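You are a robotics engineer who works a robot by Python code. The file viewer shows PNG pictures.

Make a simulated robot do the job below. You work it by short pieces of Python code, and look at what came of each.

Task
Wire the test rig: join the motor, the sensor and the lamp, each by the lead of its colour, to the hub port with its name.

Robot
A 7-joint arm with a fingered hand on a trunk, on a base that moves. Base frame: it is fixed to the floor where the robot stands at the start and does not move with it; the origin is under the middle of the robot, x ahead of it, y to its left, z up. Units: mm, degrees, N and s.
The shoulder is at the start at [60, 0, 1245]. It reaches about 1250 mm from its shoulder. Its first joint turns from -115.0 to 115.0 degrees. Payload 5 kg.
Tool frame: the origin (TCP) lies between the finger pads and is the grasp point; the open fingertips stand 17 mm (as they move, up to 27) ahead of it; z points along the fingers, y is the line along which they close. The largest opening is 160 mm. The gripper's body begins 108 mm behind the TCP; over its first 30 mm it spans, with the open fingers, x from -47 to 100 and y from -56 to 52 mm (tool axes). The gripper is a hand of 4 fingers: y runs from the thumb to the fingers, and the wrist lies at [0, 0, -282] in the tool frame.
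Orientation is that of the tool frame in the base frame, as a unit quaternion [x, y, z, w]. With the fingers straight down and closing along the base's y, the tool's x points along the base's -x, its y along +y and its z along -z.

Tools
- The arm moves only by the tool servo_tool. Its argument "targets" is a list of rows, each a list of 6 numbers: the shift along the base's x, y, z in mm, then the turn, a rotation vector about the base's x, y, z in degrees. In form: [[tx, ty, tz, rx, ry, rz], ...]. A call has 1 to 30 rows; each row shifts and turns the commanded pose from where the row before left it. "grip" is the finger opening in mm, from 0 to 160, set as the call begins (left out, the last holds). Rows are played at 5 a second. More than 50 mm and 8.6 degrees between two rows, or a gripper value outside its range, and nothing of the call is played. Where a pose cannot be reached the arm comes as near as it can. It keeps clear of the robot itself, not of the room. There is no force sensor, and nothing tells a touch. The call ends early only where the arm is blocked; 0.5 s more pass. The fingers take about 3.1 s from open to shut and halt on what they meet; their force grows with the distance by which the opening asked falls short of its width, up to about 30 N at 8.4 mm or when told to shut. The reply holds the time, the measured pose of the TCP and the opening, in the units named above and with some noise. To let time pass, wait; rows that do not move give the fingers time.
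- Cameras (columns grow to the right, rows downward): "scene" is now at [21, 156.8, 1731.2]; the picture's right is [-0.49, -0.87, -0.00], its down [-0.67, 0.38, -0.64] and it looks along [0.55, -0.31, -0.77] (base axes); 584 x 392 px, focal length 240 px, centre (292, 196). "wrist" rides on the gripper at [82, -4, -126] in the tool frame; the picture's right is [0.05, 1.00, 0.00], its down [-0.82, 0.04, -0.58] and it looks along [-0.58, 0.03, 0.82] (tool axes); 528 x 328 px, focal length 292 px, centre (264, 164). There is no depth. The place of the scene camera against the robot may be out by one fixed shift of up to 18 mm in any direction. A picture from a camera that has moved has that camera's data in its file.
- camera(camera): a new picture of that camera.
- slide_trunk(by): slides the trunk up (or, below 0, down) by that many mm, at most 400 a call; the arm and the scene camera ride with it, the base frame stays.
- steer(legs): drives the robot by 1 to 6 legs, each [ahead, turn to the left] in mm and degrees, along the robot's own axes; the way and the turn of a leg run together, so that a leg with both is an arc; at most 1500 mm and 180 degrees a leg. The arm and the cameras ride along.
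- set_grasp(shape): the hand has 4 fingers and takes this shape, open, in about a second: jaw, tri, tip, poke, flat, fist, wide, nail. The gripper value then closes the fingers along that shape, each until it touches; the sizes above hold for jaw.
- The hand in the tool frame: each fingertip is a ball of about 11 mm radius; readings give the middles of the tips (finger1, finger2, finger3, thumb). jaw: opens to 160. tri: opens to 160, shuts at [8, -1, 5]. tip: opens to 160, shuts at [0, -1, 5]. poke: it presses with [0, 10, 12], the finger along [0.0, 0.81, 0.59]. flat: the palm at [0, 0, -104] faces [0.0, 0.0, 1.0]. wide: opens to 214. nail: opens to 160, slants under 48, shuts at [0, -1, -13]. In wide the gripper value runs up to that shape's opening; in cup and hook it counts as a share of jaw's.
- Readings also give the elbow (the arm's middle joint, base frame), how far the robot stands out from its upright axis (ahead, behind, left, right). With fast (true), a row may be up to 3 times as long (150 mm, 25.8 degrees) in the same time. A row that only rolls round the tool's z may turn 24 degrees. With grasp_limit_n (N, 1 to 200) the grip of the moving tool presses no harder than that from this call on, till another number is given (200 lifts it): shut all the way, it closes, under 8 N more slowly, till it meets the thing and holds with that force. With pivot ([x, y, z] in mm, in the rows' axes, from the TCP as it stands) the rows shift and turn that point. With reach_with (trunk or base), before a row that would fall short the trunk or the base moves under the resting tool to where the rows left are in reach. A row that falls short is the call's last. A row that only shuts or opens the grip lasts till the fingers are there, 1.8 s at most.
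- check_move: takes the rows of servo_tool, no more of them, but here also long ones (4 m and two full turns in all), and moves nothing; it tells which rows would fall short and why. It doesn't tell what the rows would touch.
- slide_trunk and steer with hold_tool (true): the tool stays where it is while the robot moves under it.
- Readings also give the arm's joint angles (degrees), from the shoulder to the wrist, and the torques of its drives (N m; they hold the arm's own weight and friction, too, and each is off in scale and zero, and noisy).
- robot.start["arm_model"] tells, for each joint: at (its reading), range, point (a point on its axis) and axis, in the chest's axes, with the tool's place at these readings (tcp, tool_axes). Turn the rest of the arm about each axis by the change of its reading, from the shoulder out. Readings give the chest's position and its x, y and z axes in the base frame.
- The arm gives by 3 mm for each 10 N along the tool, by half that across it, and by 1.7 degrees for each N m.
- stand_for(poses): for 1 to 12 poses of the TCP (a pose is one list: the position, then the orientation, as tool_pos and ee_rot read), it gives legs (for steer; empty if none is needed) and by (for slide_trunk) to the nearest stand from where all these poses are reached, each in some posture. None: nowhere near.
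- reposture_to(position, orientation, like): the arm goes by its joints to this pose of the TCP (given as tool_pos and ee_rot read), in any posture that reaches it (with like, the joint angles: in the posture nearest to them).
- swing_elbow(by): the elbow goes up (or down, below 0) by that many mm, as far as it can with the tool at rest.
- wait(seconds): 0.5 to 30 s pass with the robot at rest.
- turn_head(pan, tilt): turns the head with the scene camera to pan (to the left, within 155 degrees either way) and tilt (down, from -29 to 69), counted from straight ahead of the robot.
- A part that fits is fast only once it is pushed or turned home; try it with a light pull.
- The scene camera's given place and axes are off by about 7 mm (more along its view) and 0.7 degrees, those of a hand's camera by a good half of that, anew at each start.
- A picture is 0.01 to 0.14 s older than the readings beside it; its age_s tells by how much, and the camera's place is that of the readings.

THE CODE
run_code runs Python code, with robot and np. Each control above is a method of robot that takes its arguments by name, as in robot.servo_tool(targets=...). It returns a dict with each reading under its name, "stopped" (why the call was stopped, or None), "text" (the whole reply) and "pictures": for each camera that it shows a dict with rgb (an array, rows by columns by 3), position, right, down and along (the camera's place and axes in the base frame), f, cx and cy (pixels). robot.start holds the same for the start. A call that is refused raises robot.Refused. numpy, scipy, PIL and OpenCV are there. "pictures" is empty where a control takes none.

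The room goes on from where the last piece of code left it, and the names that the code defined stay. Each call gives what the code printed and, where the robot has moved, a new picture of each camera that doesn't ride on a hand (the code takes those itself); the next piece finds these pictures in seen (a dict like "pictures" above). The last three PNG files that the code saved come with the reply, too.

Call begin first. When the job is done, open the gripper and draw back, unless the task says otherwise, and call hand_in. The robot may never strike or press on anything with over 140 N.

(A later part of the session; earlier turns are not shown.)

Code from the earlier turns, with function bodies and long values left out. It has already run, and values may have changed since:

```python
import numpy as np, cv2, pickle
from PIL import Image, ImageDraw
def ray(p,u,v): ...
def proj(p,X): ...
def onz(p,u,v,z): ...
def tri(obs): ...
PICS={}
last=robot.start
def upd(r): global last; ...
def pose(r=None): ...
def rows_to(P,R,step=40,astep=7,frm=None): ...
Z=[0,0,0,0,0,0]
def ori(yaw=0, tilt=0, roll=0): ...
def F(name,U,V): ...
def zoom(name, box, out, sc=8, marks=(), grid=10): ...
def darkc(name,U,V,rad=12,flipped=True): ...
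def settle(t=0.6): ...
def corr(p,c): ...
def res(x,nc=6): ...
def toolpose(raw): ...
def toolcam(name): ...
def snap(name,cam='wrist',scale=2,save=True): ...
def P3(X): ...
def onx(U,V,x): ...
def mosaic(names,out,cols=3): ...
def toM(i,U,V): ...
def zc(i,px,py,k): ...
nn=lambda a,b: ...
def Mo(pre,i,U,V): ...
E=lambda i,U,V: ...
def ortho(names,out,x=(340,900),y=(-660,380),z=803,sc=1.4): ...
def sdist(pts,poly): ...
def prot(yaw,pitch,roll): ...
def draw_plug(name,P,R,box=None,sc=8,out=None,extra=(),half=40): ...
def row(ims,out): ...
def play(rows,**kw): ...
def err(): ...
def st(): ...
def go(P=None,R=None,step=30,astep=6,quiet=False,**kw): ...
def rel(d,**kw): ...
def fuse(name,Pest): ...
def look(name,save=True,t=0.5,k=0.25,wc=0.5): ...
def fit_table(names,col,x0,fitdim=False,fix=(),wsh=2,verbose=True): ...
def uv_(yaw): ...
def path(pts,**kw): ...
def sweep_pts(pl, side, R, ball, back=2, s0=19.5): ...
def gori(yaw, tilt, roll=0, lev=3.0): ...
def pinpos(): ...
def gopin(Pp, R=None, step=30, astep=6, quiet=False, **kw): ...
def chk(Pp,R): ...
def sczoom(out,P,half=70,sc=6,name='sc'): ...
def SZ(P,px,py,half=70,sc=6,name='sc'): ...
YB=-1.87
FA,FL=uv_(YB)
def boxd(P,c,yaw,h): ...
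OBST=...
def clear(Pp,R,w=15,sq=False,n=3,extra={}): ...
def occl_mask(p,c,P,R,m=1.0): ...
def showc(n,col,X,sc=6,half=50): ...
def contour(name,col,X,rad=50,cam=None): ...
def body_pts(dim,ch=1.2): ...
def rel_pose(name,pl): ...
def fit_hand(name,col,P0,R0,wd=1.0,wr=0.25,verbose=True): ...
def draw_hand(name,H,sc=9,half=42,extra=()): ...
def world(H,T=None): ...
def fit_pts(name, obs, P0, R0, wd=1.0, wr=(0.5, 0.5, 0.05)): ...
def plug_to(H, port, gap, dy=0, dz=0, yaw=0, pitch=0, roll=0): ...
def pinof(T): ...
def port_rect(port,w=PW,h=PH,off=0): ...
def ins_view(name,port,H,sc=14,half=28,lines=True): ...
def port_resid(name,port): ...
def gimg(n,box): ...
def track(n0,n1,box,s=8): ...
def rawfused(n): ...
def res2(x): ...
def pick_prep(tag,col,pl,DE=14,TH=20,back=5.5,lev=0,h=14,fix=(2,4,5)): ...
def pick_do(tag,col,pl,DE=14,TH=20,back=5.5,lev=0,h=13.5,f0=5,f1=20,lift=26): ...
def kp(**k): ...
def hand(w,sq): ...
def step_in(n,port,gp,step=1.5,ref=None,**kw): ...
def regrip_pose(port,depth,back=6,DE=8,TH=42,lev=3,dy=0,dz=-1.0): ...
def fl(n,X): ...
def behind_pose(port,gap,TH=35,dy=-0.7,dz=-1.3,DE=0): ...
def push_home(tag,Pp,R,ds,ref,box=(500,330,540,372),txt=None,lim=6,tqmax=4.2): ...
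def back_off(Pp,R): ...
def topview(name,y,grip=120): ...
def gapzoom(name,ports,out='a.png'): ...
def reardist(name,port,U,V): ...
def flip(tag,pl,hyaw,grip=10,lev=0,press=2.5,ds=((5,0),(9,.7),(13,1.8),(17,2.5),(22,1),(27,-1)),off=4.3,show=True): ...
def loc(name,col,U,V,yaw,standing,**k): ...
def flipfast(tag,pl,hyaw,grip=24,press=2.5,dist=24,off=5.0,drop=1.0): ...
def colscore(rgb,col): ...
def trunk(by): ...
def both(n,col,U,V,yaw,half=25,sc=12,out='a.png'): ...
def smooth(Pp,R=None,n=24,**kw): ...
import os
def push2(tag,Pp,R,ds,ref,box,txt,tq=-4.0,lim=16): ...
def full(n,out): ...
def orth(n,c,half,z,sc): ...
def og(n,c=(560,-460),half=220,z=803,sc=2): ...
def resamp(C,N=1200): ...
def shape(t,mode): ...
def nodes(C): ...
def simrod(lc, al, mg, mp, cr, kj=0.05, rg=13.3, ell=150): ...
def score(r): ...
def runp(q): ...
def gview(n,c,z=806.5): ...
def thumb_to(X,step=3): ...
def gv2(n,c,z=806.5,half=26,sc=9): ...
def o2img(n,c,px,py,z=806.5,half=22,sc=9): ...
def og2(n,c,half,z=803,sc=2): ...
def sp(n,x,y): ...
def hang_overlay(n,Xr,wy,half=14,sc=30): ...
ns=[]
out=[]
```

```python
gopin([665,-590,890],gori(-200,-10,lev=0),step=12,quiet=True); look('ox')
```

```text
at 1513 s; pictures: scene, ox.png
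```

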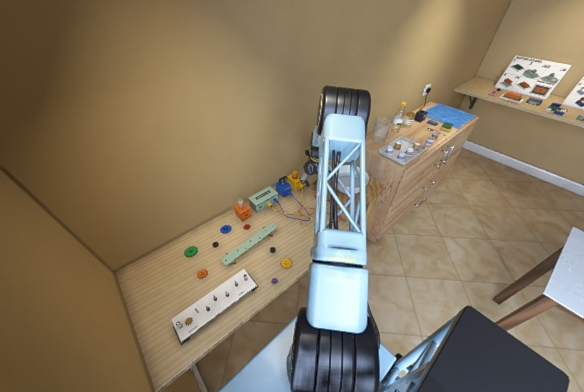

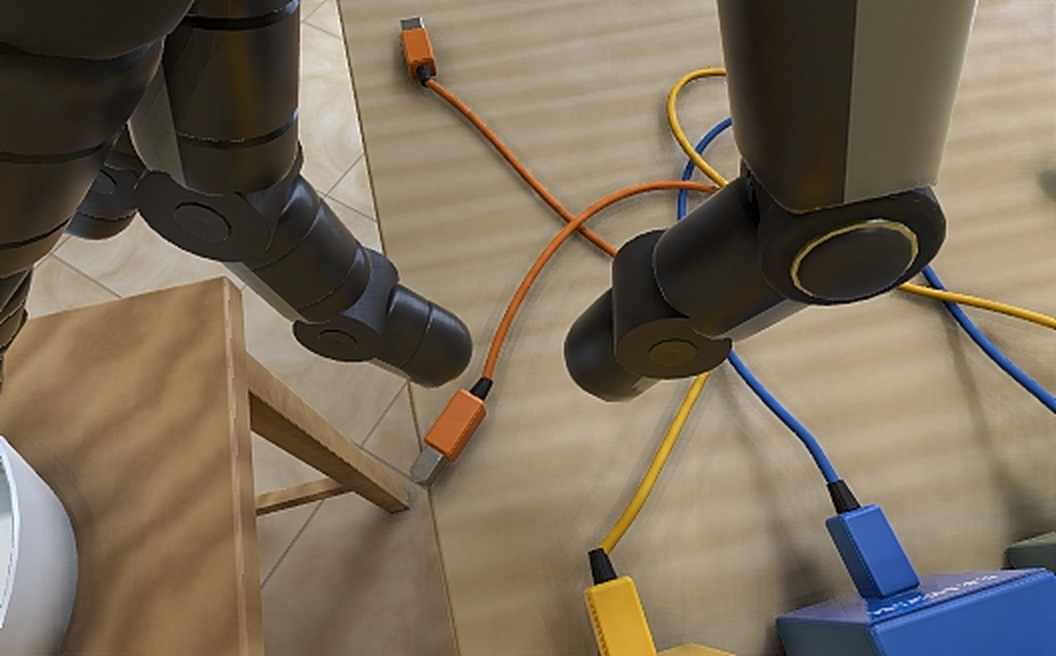

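```python
po2=loc('ox','o',456,424,-50,True)
po1=loc('ow','o',490,264,-182,False)
OBST.pop('o1',None)
gopin([470,-585,890],gori(-172,5,lev=0),step=15,quiet=True)
po1=pick_prep('m4','o',po1,DE=12,TH=7,back=6,h=10.5)
draw_plug('m4a',po1[:3],prot(po1[3],0,0),sc=6,half=55,out='b.png')
```

```text
o [ 656.5 -615.1  807.3  -47.8    0.    90. ] dim [25.8 14.6 11.8] rms 0.32 shifts [0. 0.]
o [ 445.  -585.2  805.9 -181.1   -0.    -0. ] dim [25.8 14.6 11.8] rms 0.24 shifts [-0.  0.]
clear [(10.6, 'f2d', 'table'), (13.9, 'f1_0', 'table')] [(-3.0, 'f1_0', 'table'), (4.3, 'f3_0', 'table')]
o [ 446.9 -584.8  805.9 -181.3   -0.     0. ] dim [25.8 14.6 11.8] rms 0.21 shifts [-0.  0.]
at 1518 s; pictures: scene, b.png
```

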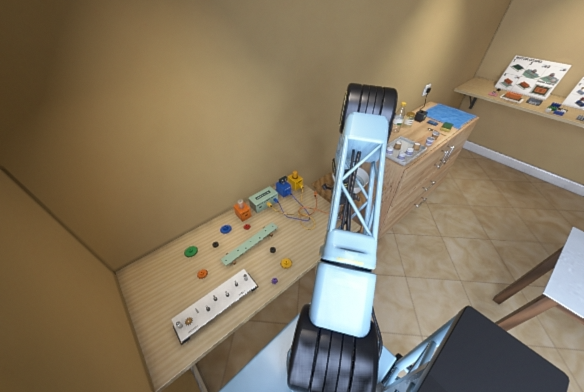

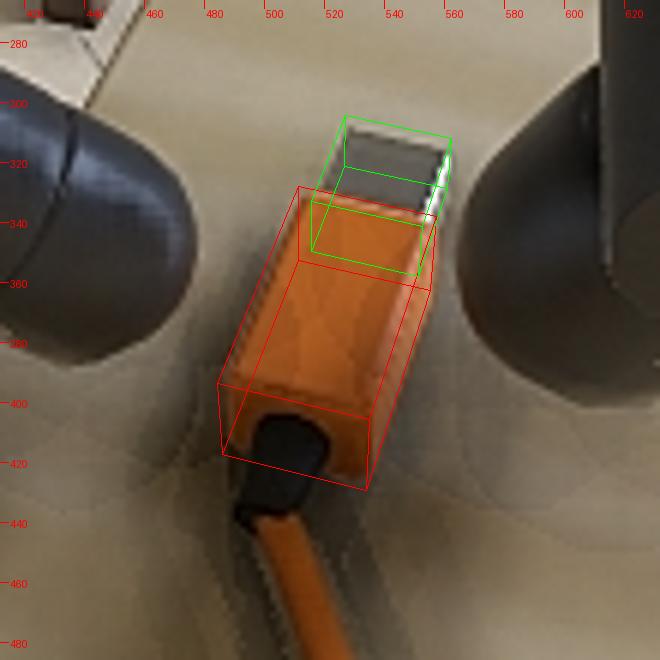

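```python
pick_do('u','o',po1,DE=12,TH=7,back=6,h=10.5,f0=9,f1=9)
H0=rel_pose('ub',po1)
row([zoom(n,(470,260,580,430),None,10,grid=5) for n in('ub','ud')],'a.png')
```

```text
touch [ 1.1 -1.1  4.   0.2 -0.1 -0.1] [-1.05, -44.44, 6.06, -8.76, 0.24, -0.21, -0.38]
10.8
12.0 [[30.0, 100.0, 3.0], [-0.1, 14.2, 6.4], [-30.2, 96.2, 3.6], [-0.2, -19.0, 4.1]]
at 1525 s; pictures: scene, a.png
```

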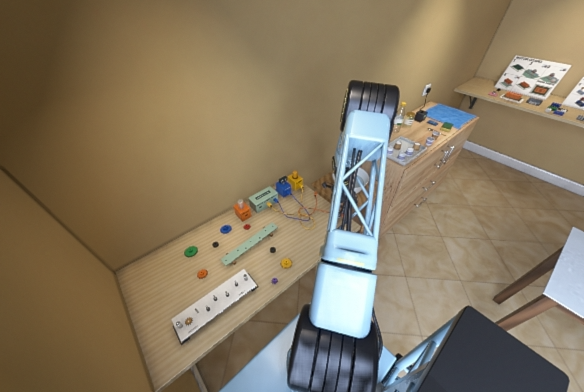

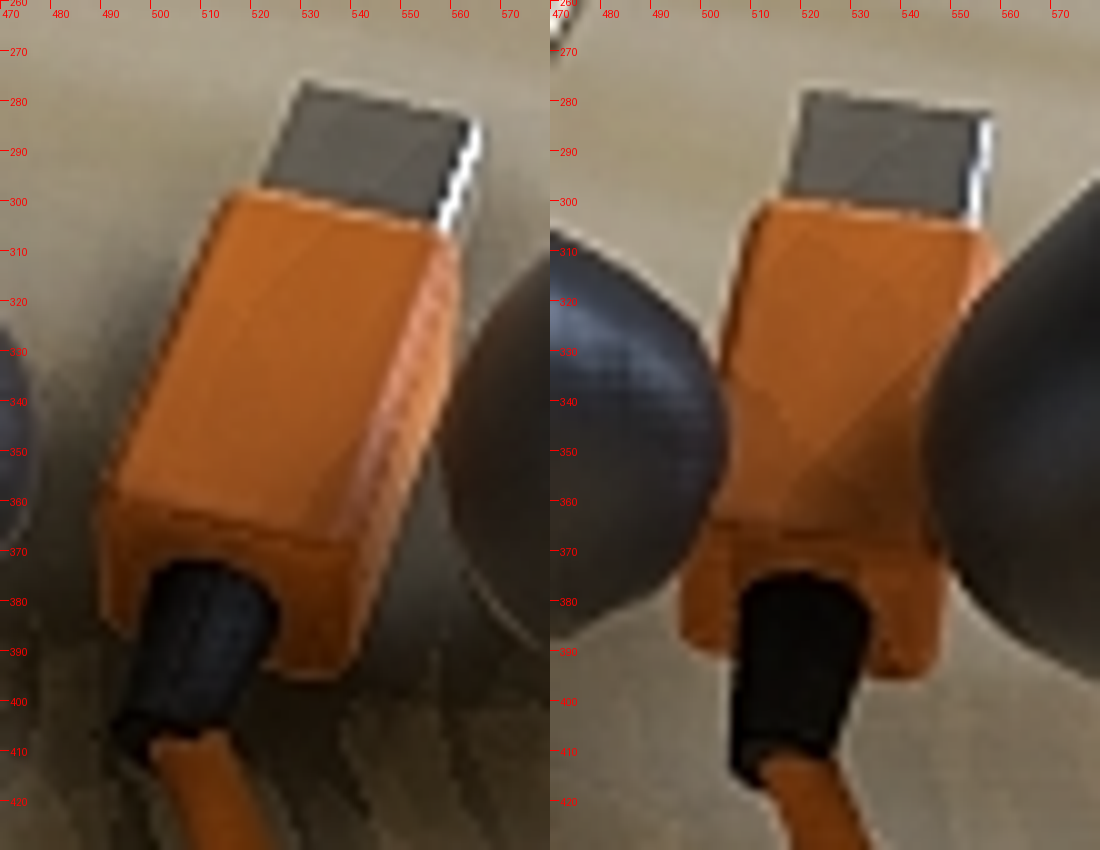

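```python
Hb=fit_pts('ub',kp(FTL=(515.5,297.5),FTR=(560,306),RBL=(491,384.5),RBR=(538.5,396),ML=(529.5,276),MR=(566,283.5),REL=(504,409)),*H0,wd=.5,wr=(3,3,.03))
H=fit_pts('ud',kp(FTL=(511.5,299.5),FTR=(558,305.5),RBL=(496.5,390),RBR=(546.5,396),ML=(520.5,277.5),MR=(558.5,282.5),REL=(517,412)),*Hb,wd=.5,wr=(.4,.4,.03))
print(Hb[0],H[0],world(H)[2]); REAR=(490,360,552,408)
gopin([420,-550,900],gori(-170,-5,lev=0),step=8,quiet=True); sczoom('s1.png',np.array([560,-540,830.]),half=40,sc=7)
gopin([430,-530,1020],gori(-170,-15,lev=0),step=8,quiet=True); look('q0',False); sczoom('s2.png',np.array([560,-540,830.]),half=40,sc=7)
gopin([450,-540,1140],gori(-170,-15,lev=0),step=8,quiet=True); look('q1',False)
row([Image.open('s1.png'),Image.open('s2.png')],'b.png'); os.remove('s1.png'); os.remove('s2.png')
mosaic(['q0','q1'],'a.png',2); print(track('ud','q1',REAR))
```

```text
change [ 0.2  0.4  0.1 -0.  -0.   0. ] res [ 0.   0.  -0.4 -0.3 -0.  -0.3  0.1 -0.1  0.3  0.1  0.   0.2  0.   0.4  0.  -0.  -0.   0. ]
change [ 0.4 -0.5  0.1  0.6  0.3  7.3] res [-0.  -0.3  0.  -0.  -0.4 -0.   0.2 -0.2 -0.  -0.   0.1  0.3  0.2  0.2 -0.1  0.3  0.1  0.2]
[-5.528 -1.837 14.644] [-5.091 -2.387 14.76 ] [-173.938   -0.085    0.795]
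[0. 0.]
at 1537 s; pictures: scene, b.png, a.png
```

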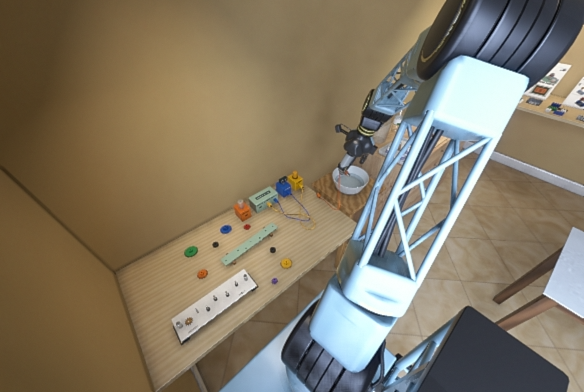

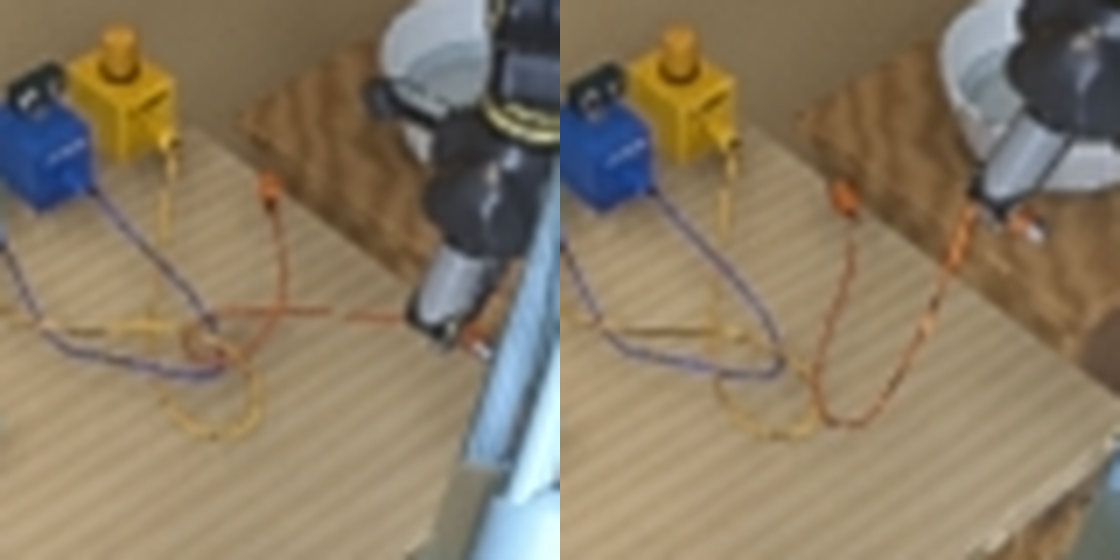

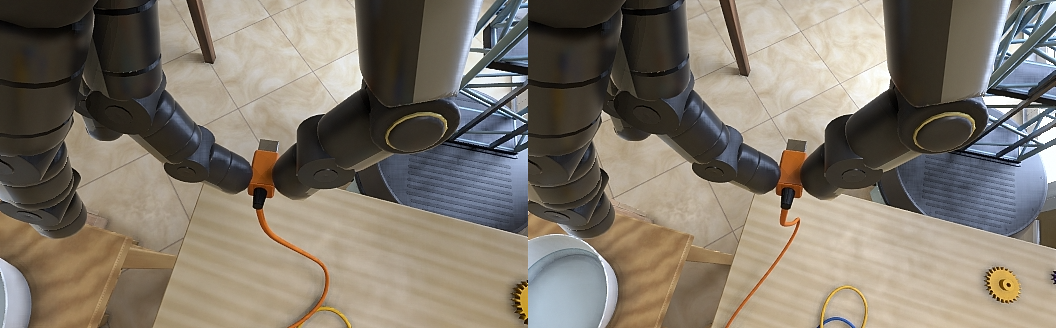

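```python
ns=[]
for i,P_ in enumerate(([455,-545,1200],[465,-550,1245],[470,-552,1272],[472,-552,1295])):
    gopin(P_,gori(-170,-12,lev=0),step=6,quiet=True); look('q%d'%(i+2),False,t=1); ns.append('q%d'%(i+2))
print(last['elbow'],track('ud',ns[-1],REAR))
row([zoom(n,(400,470,600,656),None,4) for n in ns],'a.png')
```

```text
[123.2, -221.6, 1692.9] [0. 0.]
at 1548 s; pictures: scene, a.png
```

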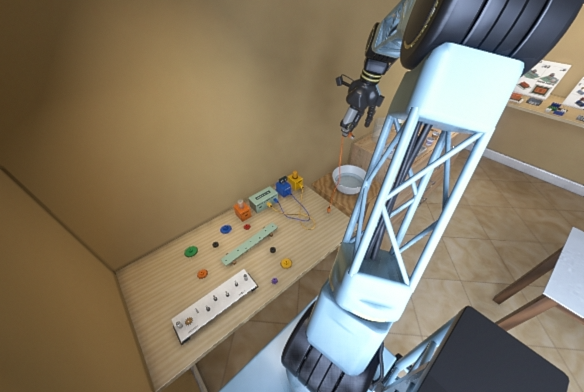

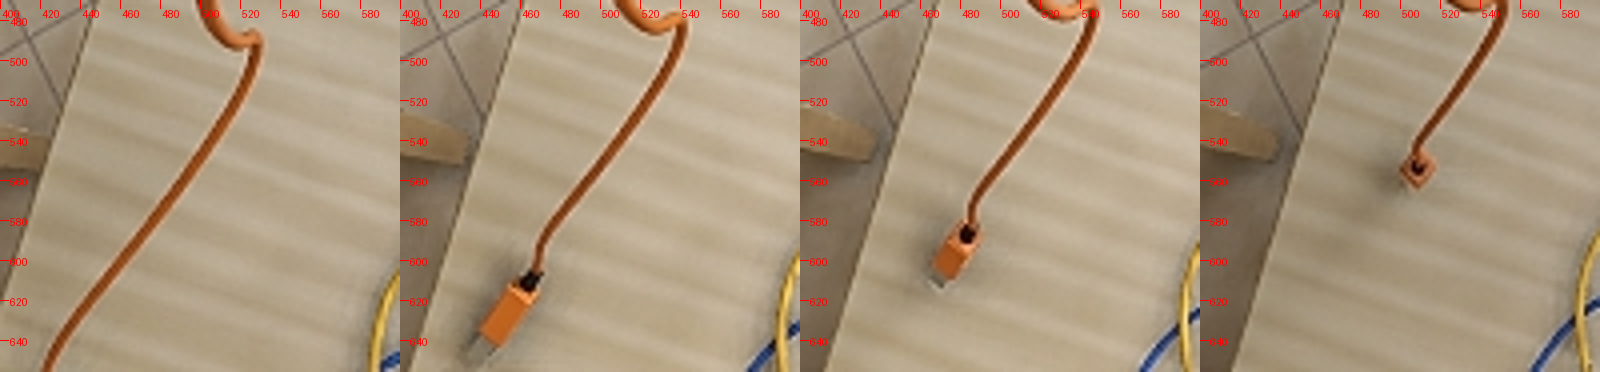

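```python
gopin([472,-552,1310],None,step=5,quiet=True); look('q6',False,t=2)
sub=PICS['q6']['rgb'][::-1,::-1][268:290,244:266].astype(float); m=cv2.erode((sub[...,0]/(sub[...,1]+1)>1.4).astype(np.uint8),np.ones((3,3))); vv,uu=np.nonzero(m); U,V=2*(244+uu.mean())+1,2*(268+vv.mean())+1
Xh=onz(*F('q6',U,V),852); offv=(Xh-pinpos())*[1,1,0]; print(U,V,Xh,offv)
p_=np.array([412,-588,0])-offv
smooth([*p_[:2],1310],None,n=20); settle(3); look('q7',False)
row([zoom(n,(480,520,540,580),None,16) for n in('q5','q6','q7')],'a.png')
```

```text
522.0 538.3333333333334 [ 495.696 -552.591  852.   ] [23.611 -0.48  -0.   ]
t 1557.4 cmd [ 387.3 -587.5 1315.1] err [ 0.6  0.3  0.6  0.1 -0.   0. ] w 11.9 J [87.2, 21.1, 28.3, 90.1, 1.7, 67.1, 18.7]
at 1561 s; pictures: scene, a.png
```

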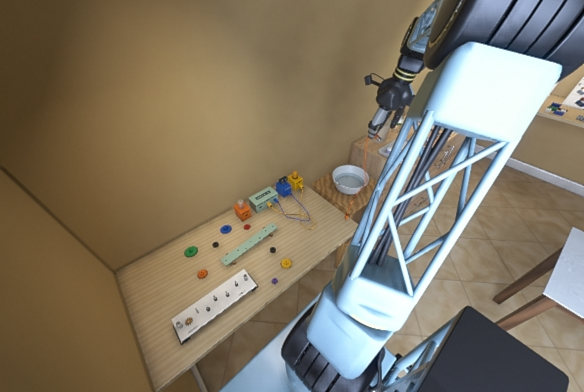

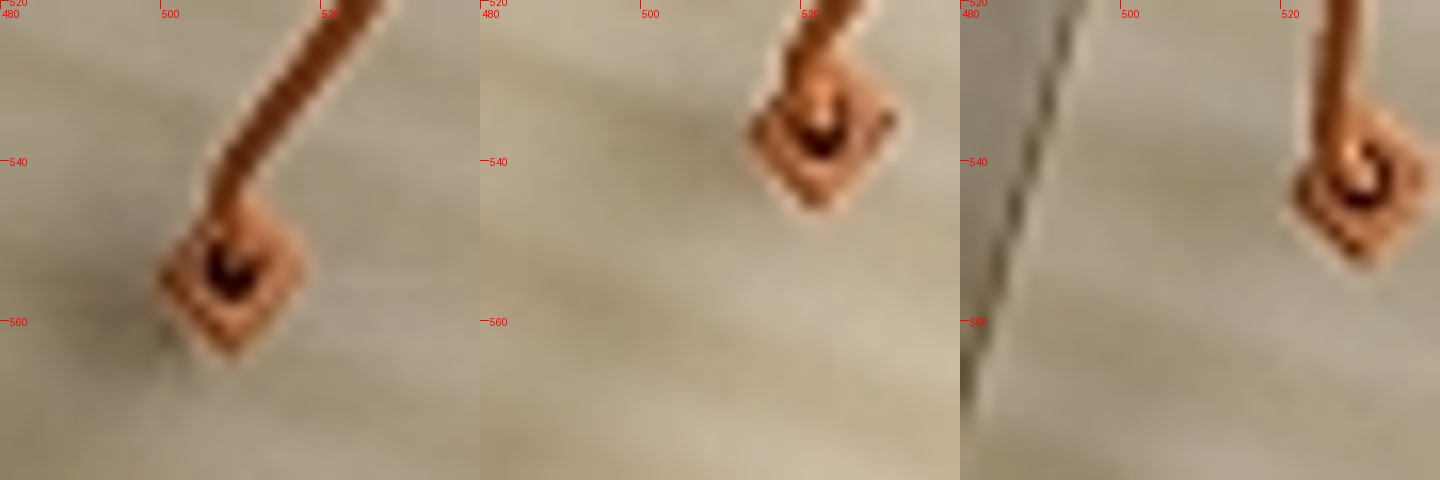

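```python
print(onz(*F('q7',530,542),852))
d,_=uv_(58); p_=pinpos()*[1,1,0]; zt=1295; ns=[]
for i,(s_,dz_) in enumerate(((8,-2),(50,-10),(95,-30),(140,-62),(185,-105))):
    gopin([*(p_+s_*d)[:2],zt+dz_],None,step=4.5,quiet=True); look('qa%d'%i,False); ns.append('qa%d'%i)
out=[]
for n in ns[1:]:
    U,V=fl(n,[424,-570,815]); out.append(zoom(n,(U-40,V-40,U+40,V+40),None,12))
row(out,'a.png'); full(ns[-1],'b.png')
```

```text
[ 414.026 -579.556  852.   ]
at 1576 s; pictures: scene, a.png, b.png
```

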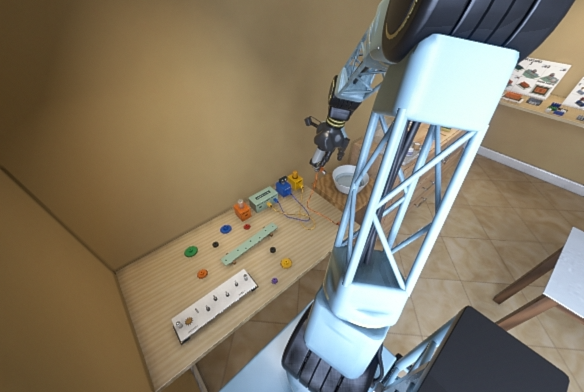

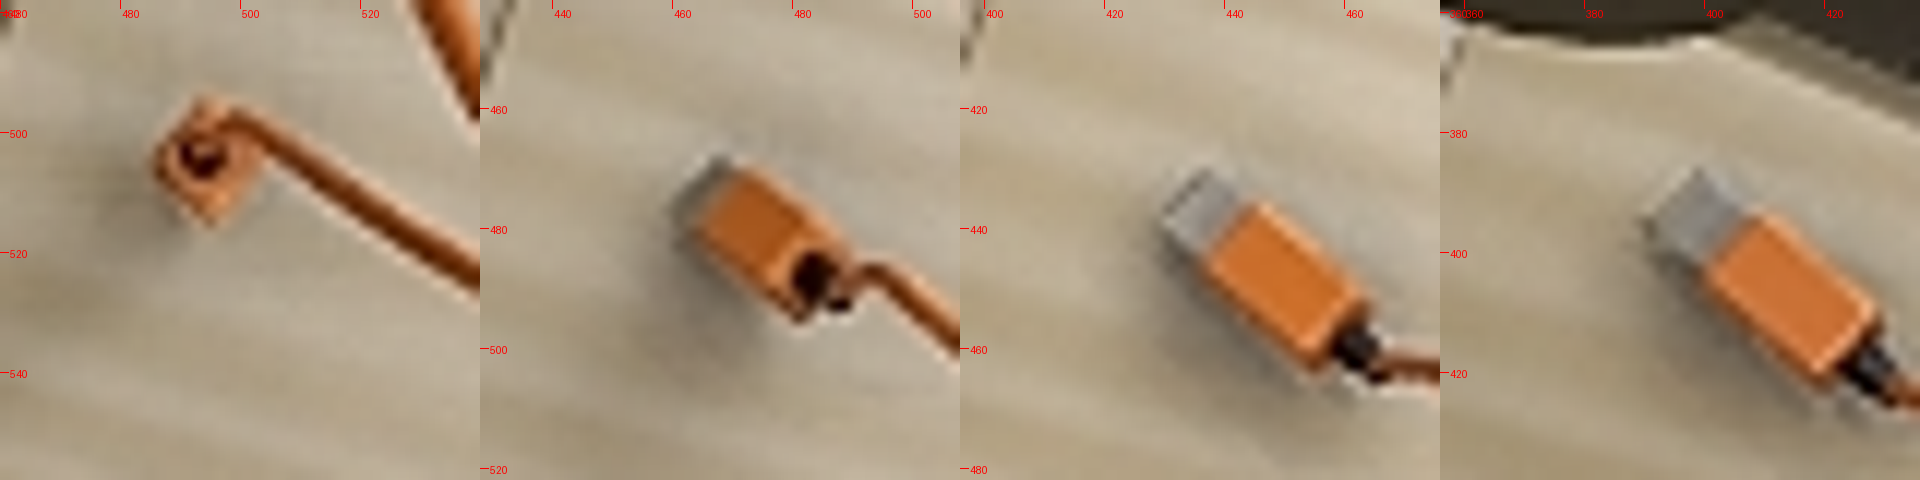

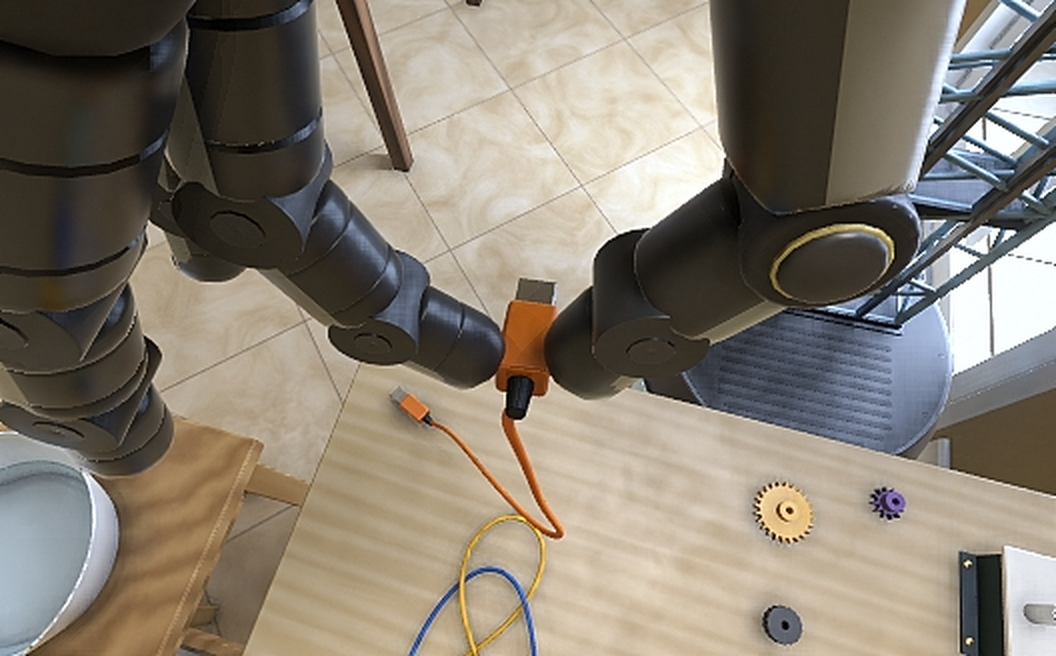

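```python
gopin([510,-420,1165],gori(-90,-8,lev=0),step=8,astep=5,quiet=True)
gopin([545,-400,1145],gori(0,-5,lev=0),step=8,astep=5,quiet=True); sczoom('s1.png',np.array([560,-440,850.]),half=50,sc=6); look('q8',False)
gopin([625,-360,1050],gori(5,0,lev=0),step=10,quiet=True); sczoom('s2.png',np.array([560,-440,850.]),half=50,sc=6); look('q9',False)
row([Image.open('s1.png'),Image.open('s2.png')],'b.png'); os.remove('s1.png'); os.remove('s2.png')
mosaic(['q8','q9'],'a.png',2); print(track('ud','q9',REAR),last['elbow'])
DY,DZ,YW=0.3,-1.9,3
for gp in (20,0,-4,-7,-10):
    T=plug_to(H,'hM',gp,dz=DZ,yaw=YW); print(gp,pinof(T).round(1),clear(pinof(T),T[1],12,1,4))
```

```text
[-0.5  1. ] [217.7, -364.9, 1552.1]
20 [ 708.4 -313.4  840.5] [(14.5, 'f1_0', 'bar'), (17.1, 'f3_0', 'red'), (19.9, 'th', 'pL'), (19.9, 'thi', 'pL')]
0 [ 728.4 -314.   840.5] [(5.1, 'f3_0', 'motor'), (5.3, 'f3_1', 'motor'), (9.0, 'th', 'pL'), (9.5, 'thi', 'pL')]
-4 [ 732.4 -314.2  840.5] [(1.1, 'f3_0', 'motor'), (1.4, 'f3_1', 'motor'), (8.5, 'th', 'pL'), (9.0, 'thi', 'pL')]
-7 [ 735.4 -314.3  840.5] [(-1.9, 'f3_0', 'motor'), (-1.6, 'f3_1', 'motor'), (8.5, 'th', 'pL'), (9.0, 'thi', 'pL')]
-10 [ 738.4 -314.4  840.5] [(-4.9, 'f3_0', 'motor'), (-4.5, 'f3_1', 'motor'), (6.9, 'thi', 'hub'), (8.5, 'th', 'hub')]
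at 1588 s; pictures: scene, b.png, a.png
```

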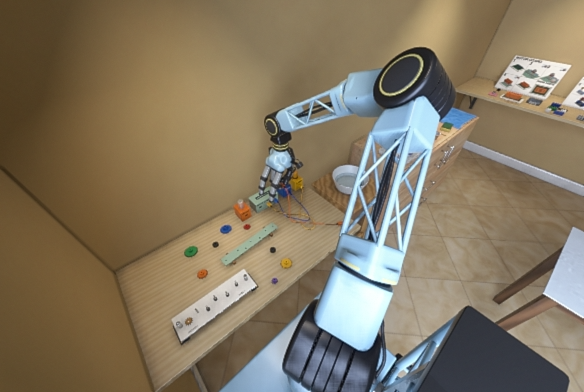

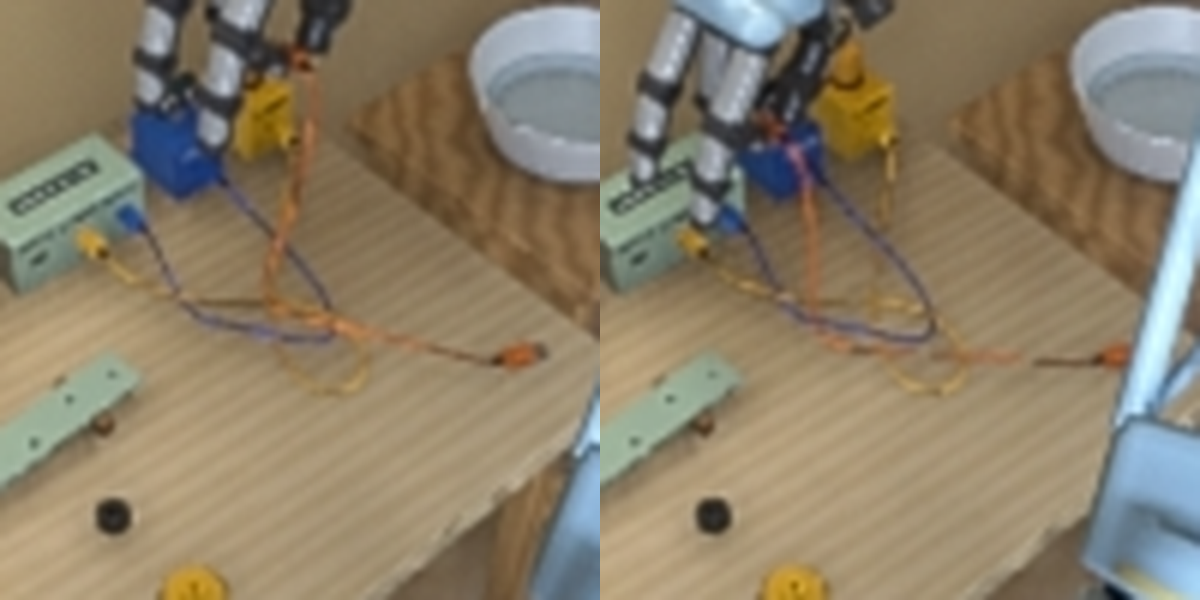

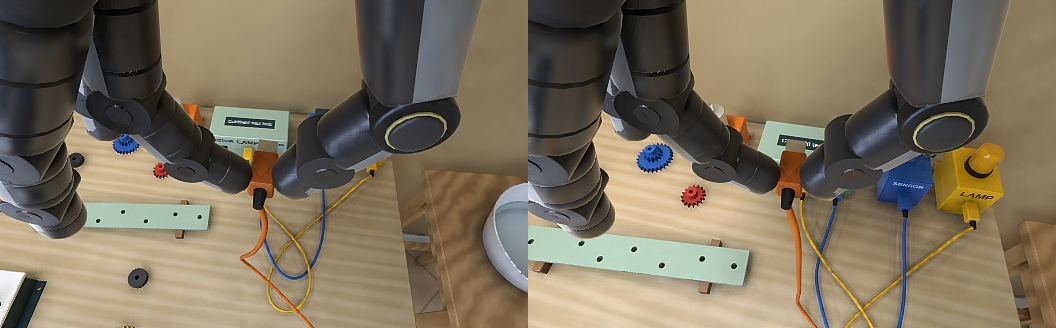

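```python
T=plug_to(H,'hM',28,dz=90,yaw=YW); go(*T,step=10,quiet=True)
T=plug_to(H,'hM',20,dz=22,yaw=YW); go(*T,step=8,quiet=True); look('qb',False); sczoom('b.png',np.array([560,-420,830.]),half=50,sc=7)
step_in('i0','hM',20,4); print(port_resid('i0','hM'),last['fingertips'])
print('moved in hand',track('ud','i0',REAR),track('ud','i0',(506,292,562,316)))
row([ins_view('i0','hM',H,sc=10,half=42),zoom('i0',(470,260,580,430),None,10,grid=5)],'a.png')
```

```text
i0 20 err [ 1.   0.5 -0.1] w 11.6 tq [0.19, -0.12, -0.35] rear 
[ 0.02 -0.89] [[30.3, 94.4, 5.1], [-0.1, 14.2, 6.4], [-30.1, 94.2, 4.4], [-0.2, -19.0, 4.1]]
moved in hand [0.  0.5] [1.5 1.5]
i0 gap 19.5 left 0.6 up -2.0 ypr [ 3.1 -0.1  0. ]
at 1597 s; pictures: scene, b.png, a.png
```

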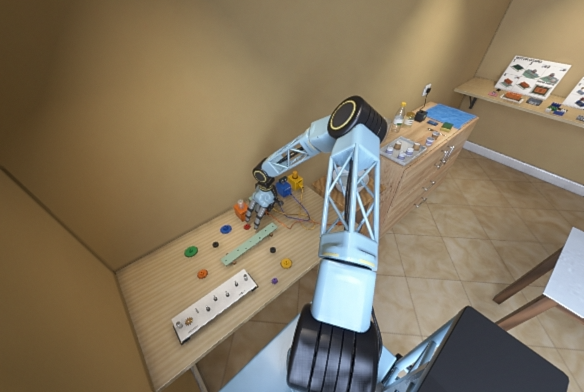

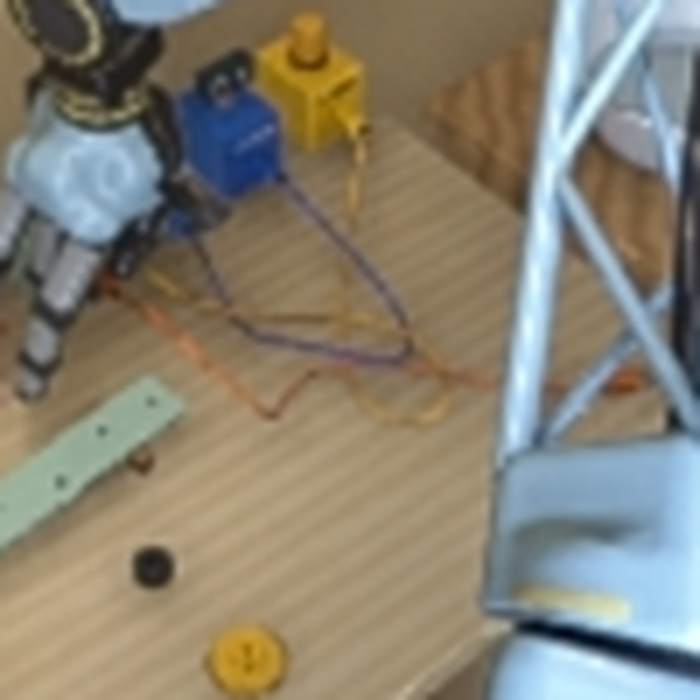

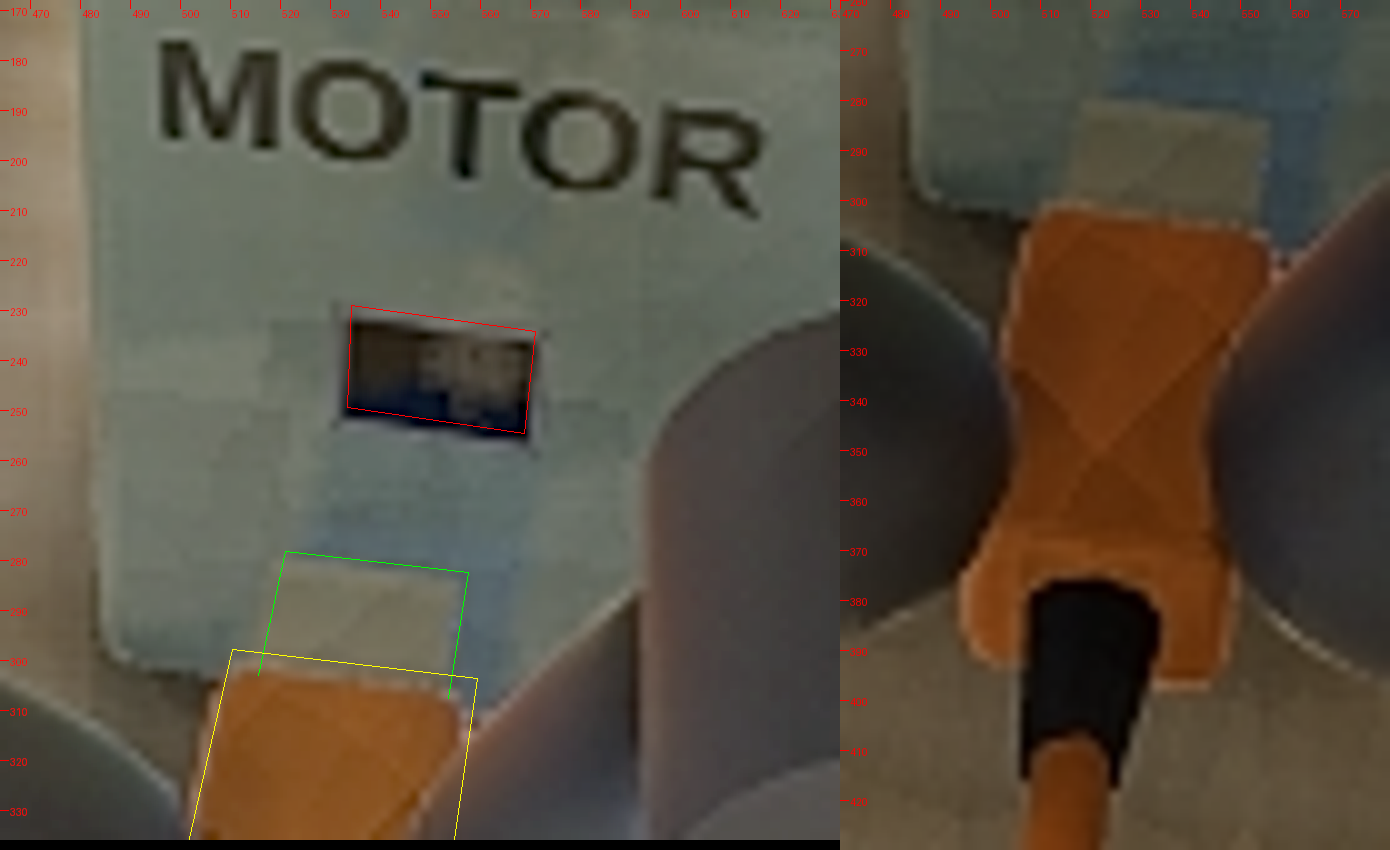

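```python
H=fit_pts('i0',kp(FTL=(509,301),FTR=(555.5,306.5),RBL=(495.5,392),RBR=(546,397.5),ML=(518.5,279.5),MR=(556,284),REL=(516,414)),*H,wd=.5,wr=(.4,.4,.03))
DY,DZ,YW=-0.4,-1.2,3
step_in('i1','hM',3,3,ref='i0'); step_in('i2','hM',0,1,ref='i0'); print(last['fingertips'])
row([ins_view(n,'hM',H,lines=False,sc=16,half=24) for n in['i1','i2']],'a.png')
```

```text
change [ 0.5  0.4  0.1 -0.   0.3  0.7] res [-0.2 -0.4 -0.2 -0.2 -0.3 -0.   0.4 -0.2  0.2  0.1  0.1  0.4  0.   0.3 -0.1 -0.   0.1  0. ]
i1 3 err [ 0.7  0.3 -1. ] w 11.6 tq [0.19, -0.11, -0.27] rear [0. 0.]
i2 0 err [-0.9 -0.5 -0.7] w 11.6 tq [0.2, 0.07, -0.37] rear [0. 0.]
[[30.3, 94.4, 5.1], [-0.1, 14.2, 6.4], [-30.1, 94.2, 4.4], [-0.2, -19.0, 4.1]]
i1 gap 2.7 left -0.1 up -1.9 ypr [ 3.3 -0.4  0. ]
i2 gap 0.5 left -0.5 up -1.7 ypr [ 3.2 -0.3  0. ]
at 1601 s; pictures: scene, a.png
```

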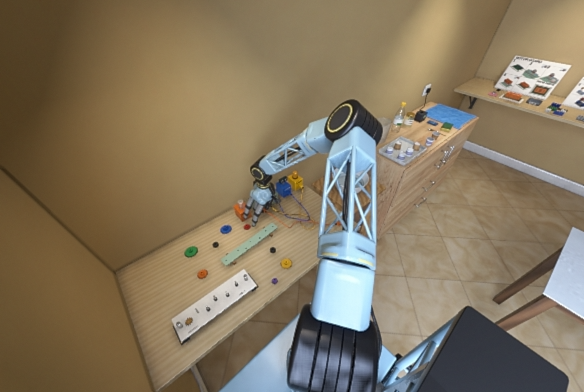

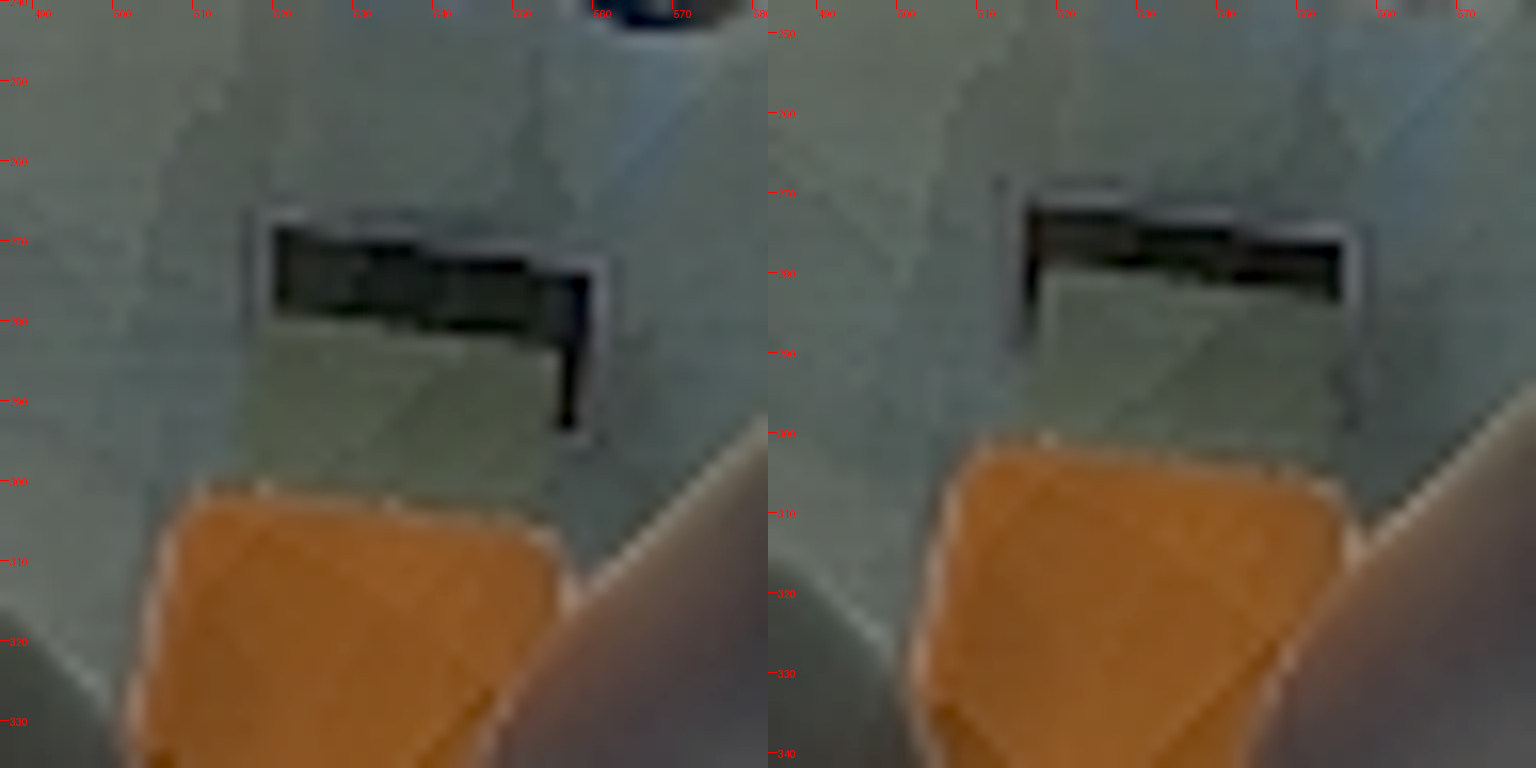

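```python
DY,DZ=0.2,-0.8
done=[]
for n,gp in(('i4',-2.5),('i5',-5),('i6',-7.5),('i7',-9.5)):
    if gp<-7: YW=3.8
    step_in(n,'hM',gp,1,ref='i0'); print('   ',last['fingertips'][2]); done.append(n)
    if np.abs(track('i0',n,REAR)).max()>3: break
row([ins_view(n,'hM',H,lines=False,sc=6,half=36) for n in done],'a.png')
```

```text
i4 -2.5 err [-0.5 -0.4 -0.2] w 11.6 tq [0.13, -0.41, -0.32] rear [0. 0.]
    [-30.1, 94.2, 4.4]
i5 -5 err [-1.7  0.1 -0.4] w 11.6 tq [0.06, -1.09, -0.33] rear [-0.5  0.5]
    [-30.1, 94.2, 4.4]
i6 -7.5 err [-1.8 -0.4 -0.4] w 11.6 tq [0.09, -1.02, -0.38] rear [-0.5  0.5]
    [-30.1, 94.2, 4.4]
i7 -9.5 err [-2.6  0.4 -0.3] w 11.6 tq [0.0, -1.77, -0.1] rear [-0.5  1. ]
    [-30.1, 94.2, 4.4]
i4 gap -2.2 left 0.1 up -1.1 ypr [ 3.3 -0.3 -0. ]
i5 gap -4.1 left 0.3 up -1.2 ypr [ 3.1 -0.4  0.1]
i6 gap -6.4 left -0.0 up -1.3 ypr [ 3.7 -0.6  0. ]
i7 gap -8.0 left 0.4 up -1.2 ypr [ 3.9 -0.5  0. ]
at 1606 s; pictures: scene, a.png
```

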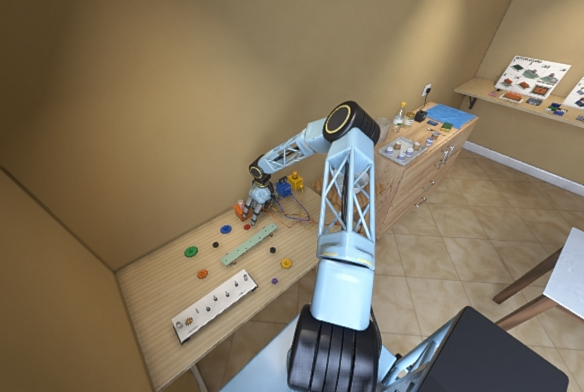

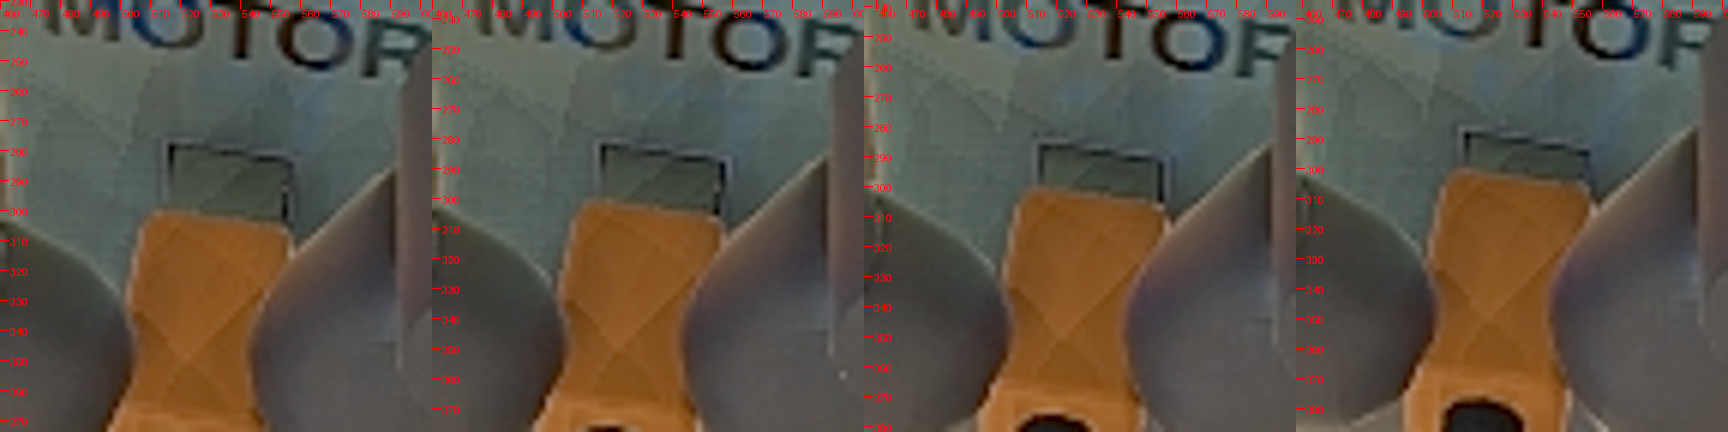

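```python
step_in('i8','hM',-11,1,ref='i0')
step_in('i9','hM',-8.8,1,ref='i0')
play([Z],grip=24,grasp_limit_n=200); settle(2.5); look('ia',False)
rel(-4*FA+[0,0,24],step=5,quiet=True); look('ib'); print(last['fingertips'])
out=[]
for TH in (10,15,20,25,30):
  for lev in (0,2,4):
    for DE in (2,5,8):
        Pp,_=behind_pose('hM',6.8,dy=-1.0,dz=-0.2); R=gori(YB+DE,TH,lev=lev)
        c=sorted(clear(Pp,R,22,0,8)+clear(Pp,R,3,1,8)+clear(Pp+7.5*FA,R,3,1,8))
        out.append((c[0][0],TH,lev,DE,c[0][1:],min([a for a,b,o in c if o=='red']+[99])))
out.sort(reverse=True); print(*out[:10],sep='\n')
```

```text
i8 -11 err [-3.7 -0.1 -0.7] w 11.6 tq [-0.15, -2.61, -0.3] rear [-0.5  1.5]
i9 -8.8 err [-1.8  0.5 -0.4] w 11.5 tq [0.14, -1.38, -0.13] rear [-0.5  0.5]
[[30.0, 122.9, -12.8], [0.6, 22.1, 7.2], [-29.6, 125.6, -15.3], [0.2, -25.4, 3.1]]
(5.1, 20, 0, 8, ('thi', 'pL'), 6.8)
(4.9, 25, 0, 8, ('f1_0', 'red'), 4.9)
(4.8, 15, 0, 8, ('thi', 'pL'), 8.6)
(4.6, 30, 2, 8, ('thi', 'pL'), 5.6)
(4.5, 10, 0, 8, ('thi', 'pL'), 10.5)
(4.4, 20, 2, 5, ('f3_0', 'motor'), 5.3)
(4.3, 25, 2, 8, ('thi', 'pL'), 7.4)
(4.2, 25, 4, 5, ('thi', 'pL'), 6.1)
(4.0, 30, 4, 5, ('f1_0', 'red'), 4.0)
(3.9, 20, 2, 8, ('thi', 'pL'), 9.3)
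at 1614 s; pictures: scene, ib.png
```

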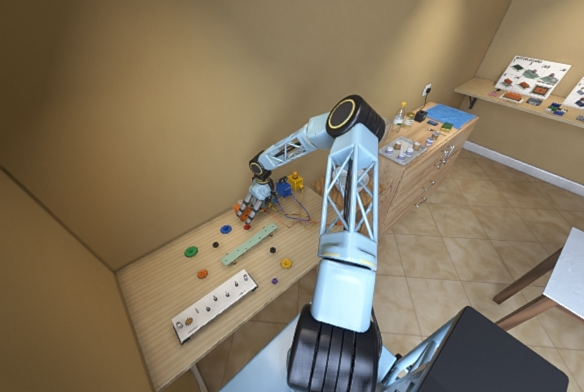

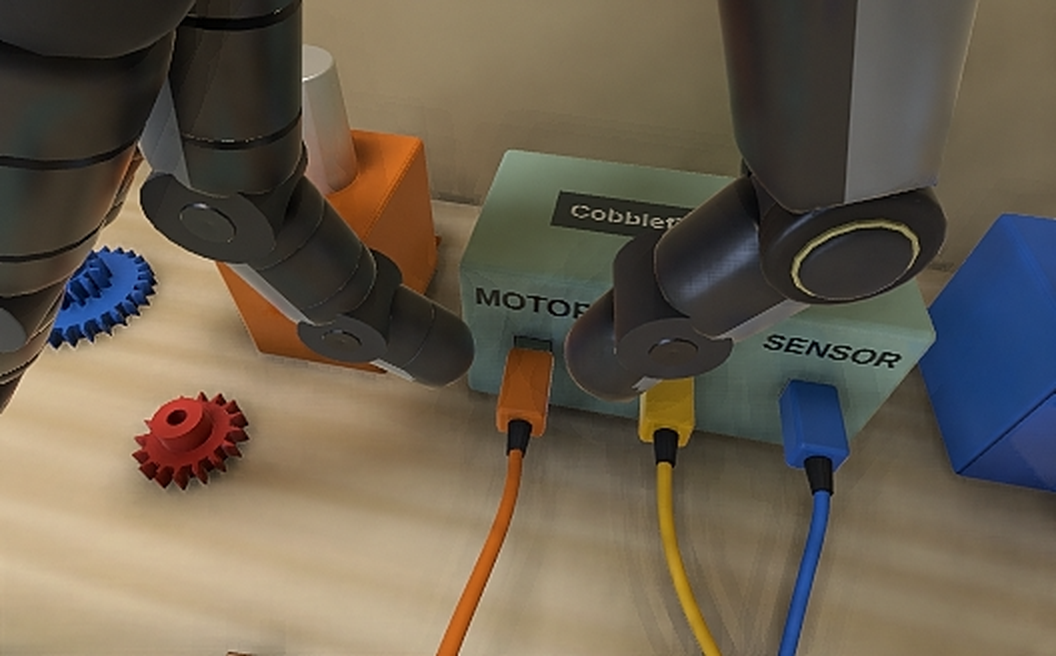

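```python
print('rear',reardist('ib','hM',520,409))
Pp,_=behind_pose('hM',6.8,dy=-1.2,dz=-0.2); R=gori(YB+6,22,lev=1)
print(clear(Pp,R,20,0,3),clear(Pp,R,3,1,3),clear(Pp+7.5*FA,R,3,1,4))
gopin(Pp+[0,0,32],R,step=6,astep=4,quiet=True,grip=20); settle(1)
gopin(Pp+[0,0,8],R,step=6,quiet=True); look('k1',False)
gopin(Pp,R,step=3,quiet=True); print(look('k2',False,t=1,k=0).round(1),last['joint torques'],last['fingertips'])
row([zoom(n,(420,240,720,440),None,6) for n in('k1','k2')],'a.png')
```

```text
rear 29.5
[(7.2, 'th', 'pL'), (7.9, 'thi', 'pL'), (23.2, 'f1_0', 'bar')] [(10.4, 'thi', 'pL'), (10.7, 'f1_0', 'red'), (13.5, 'f3_0', 'motor')] [(4.4, 'f1_0', 'red'), (5.2, 'thi', 'pL'), (6.0, 'f3_0', 'motor'), (11.5, 'th', 'pL')]
[ 1.5  0.9 -0.3 -0.   0.3  0.2] [-1.38, -45.12, 15.73, -6.89, 0.29, -0.65, -0.29] [[30.2, 125.2, -15.2], [-0.4, 19.6, 5.9], [-29.7, 124.0, -15.2], [-0.1, -22.9, 4.5]]
at 1620 s; pictures: scene, a.png
```

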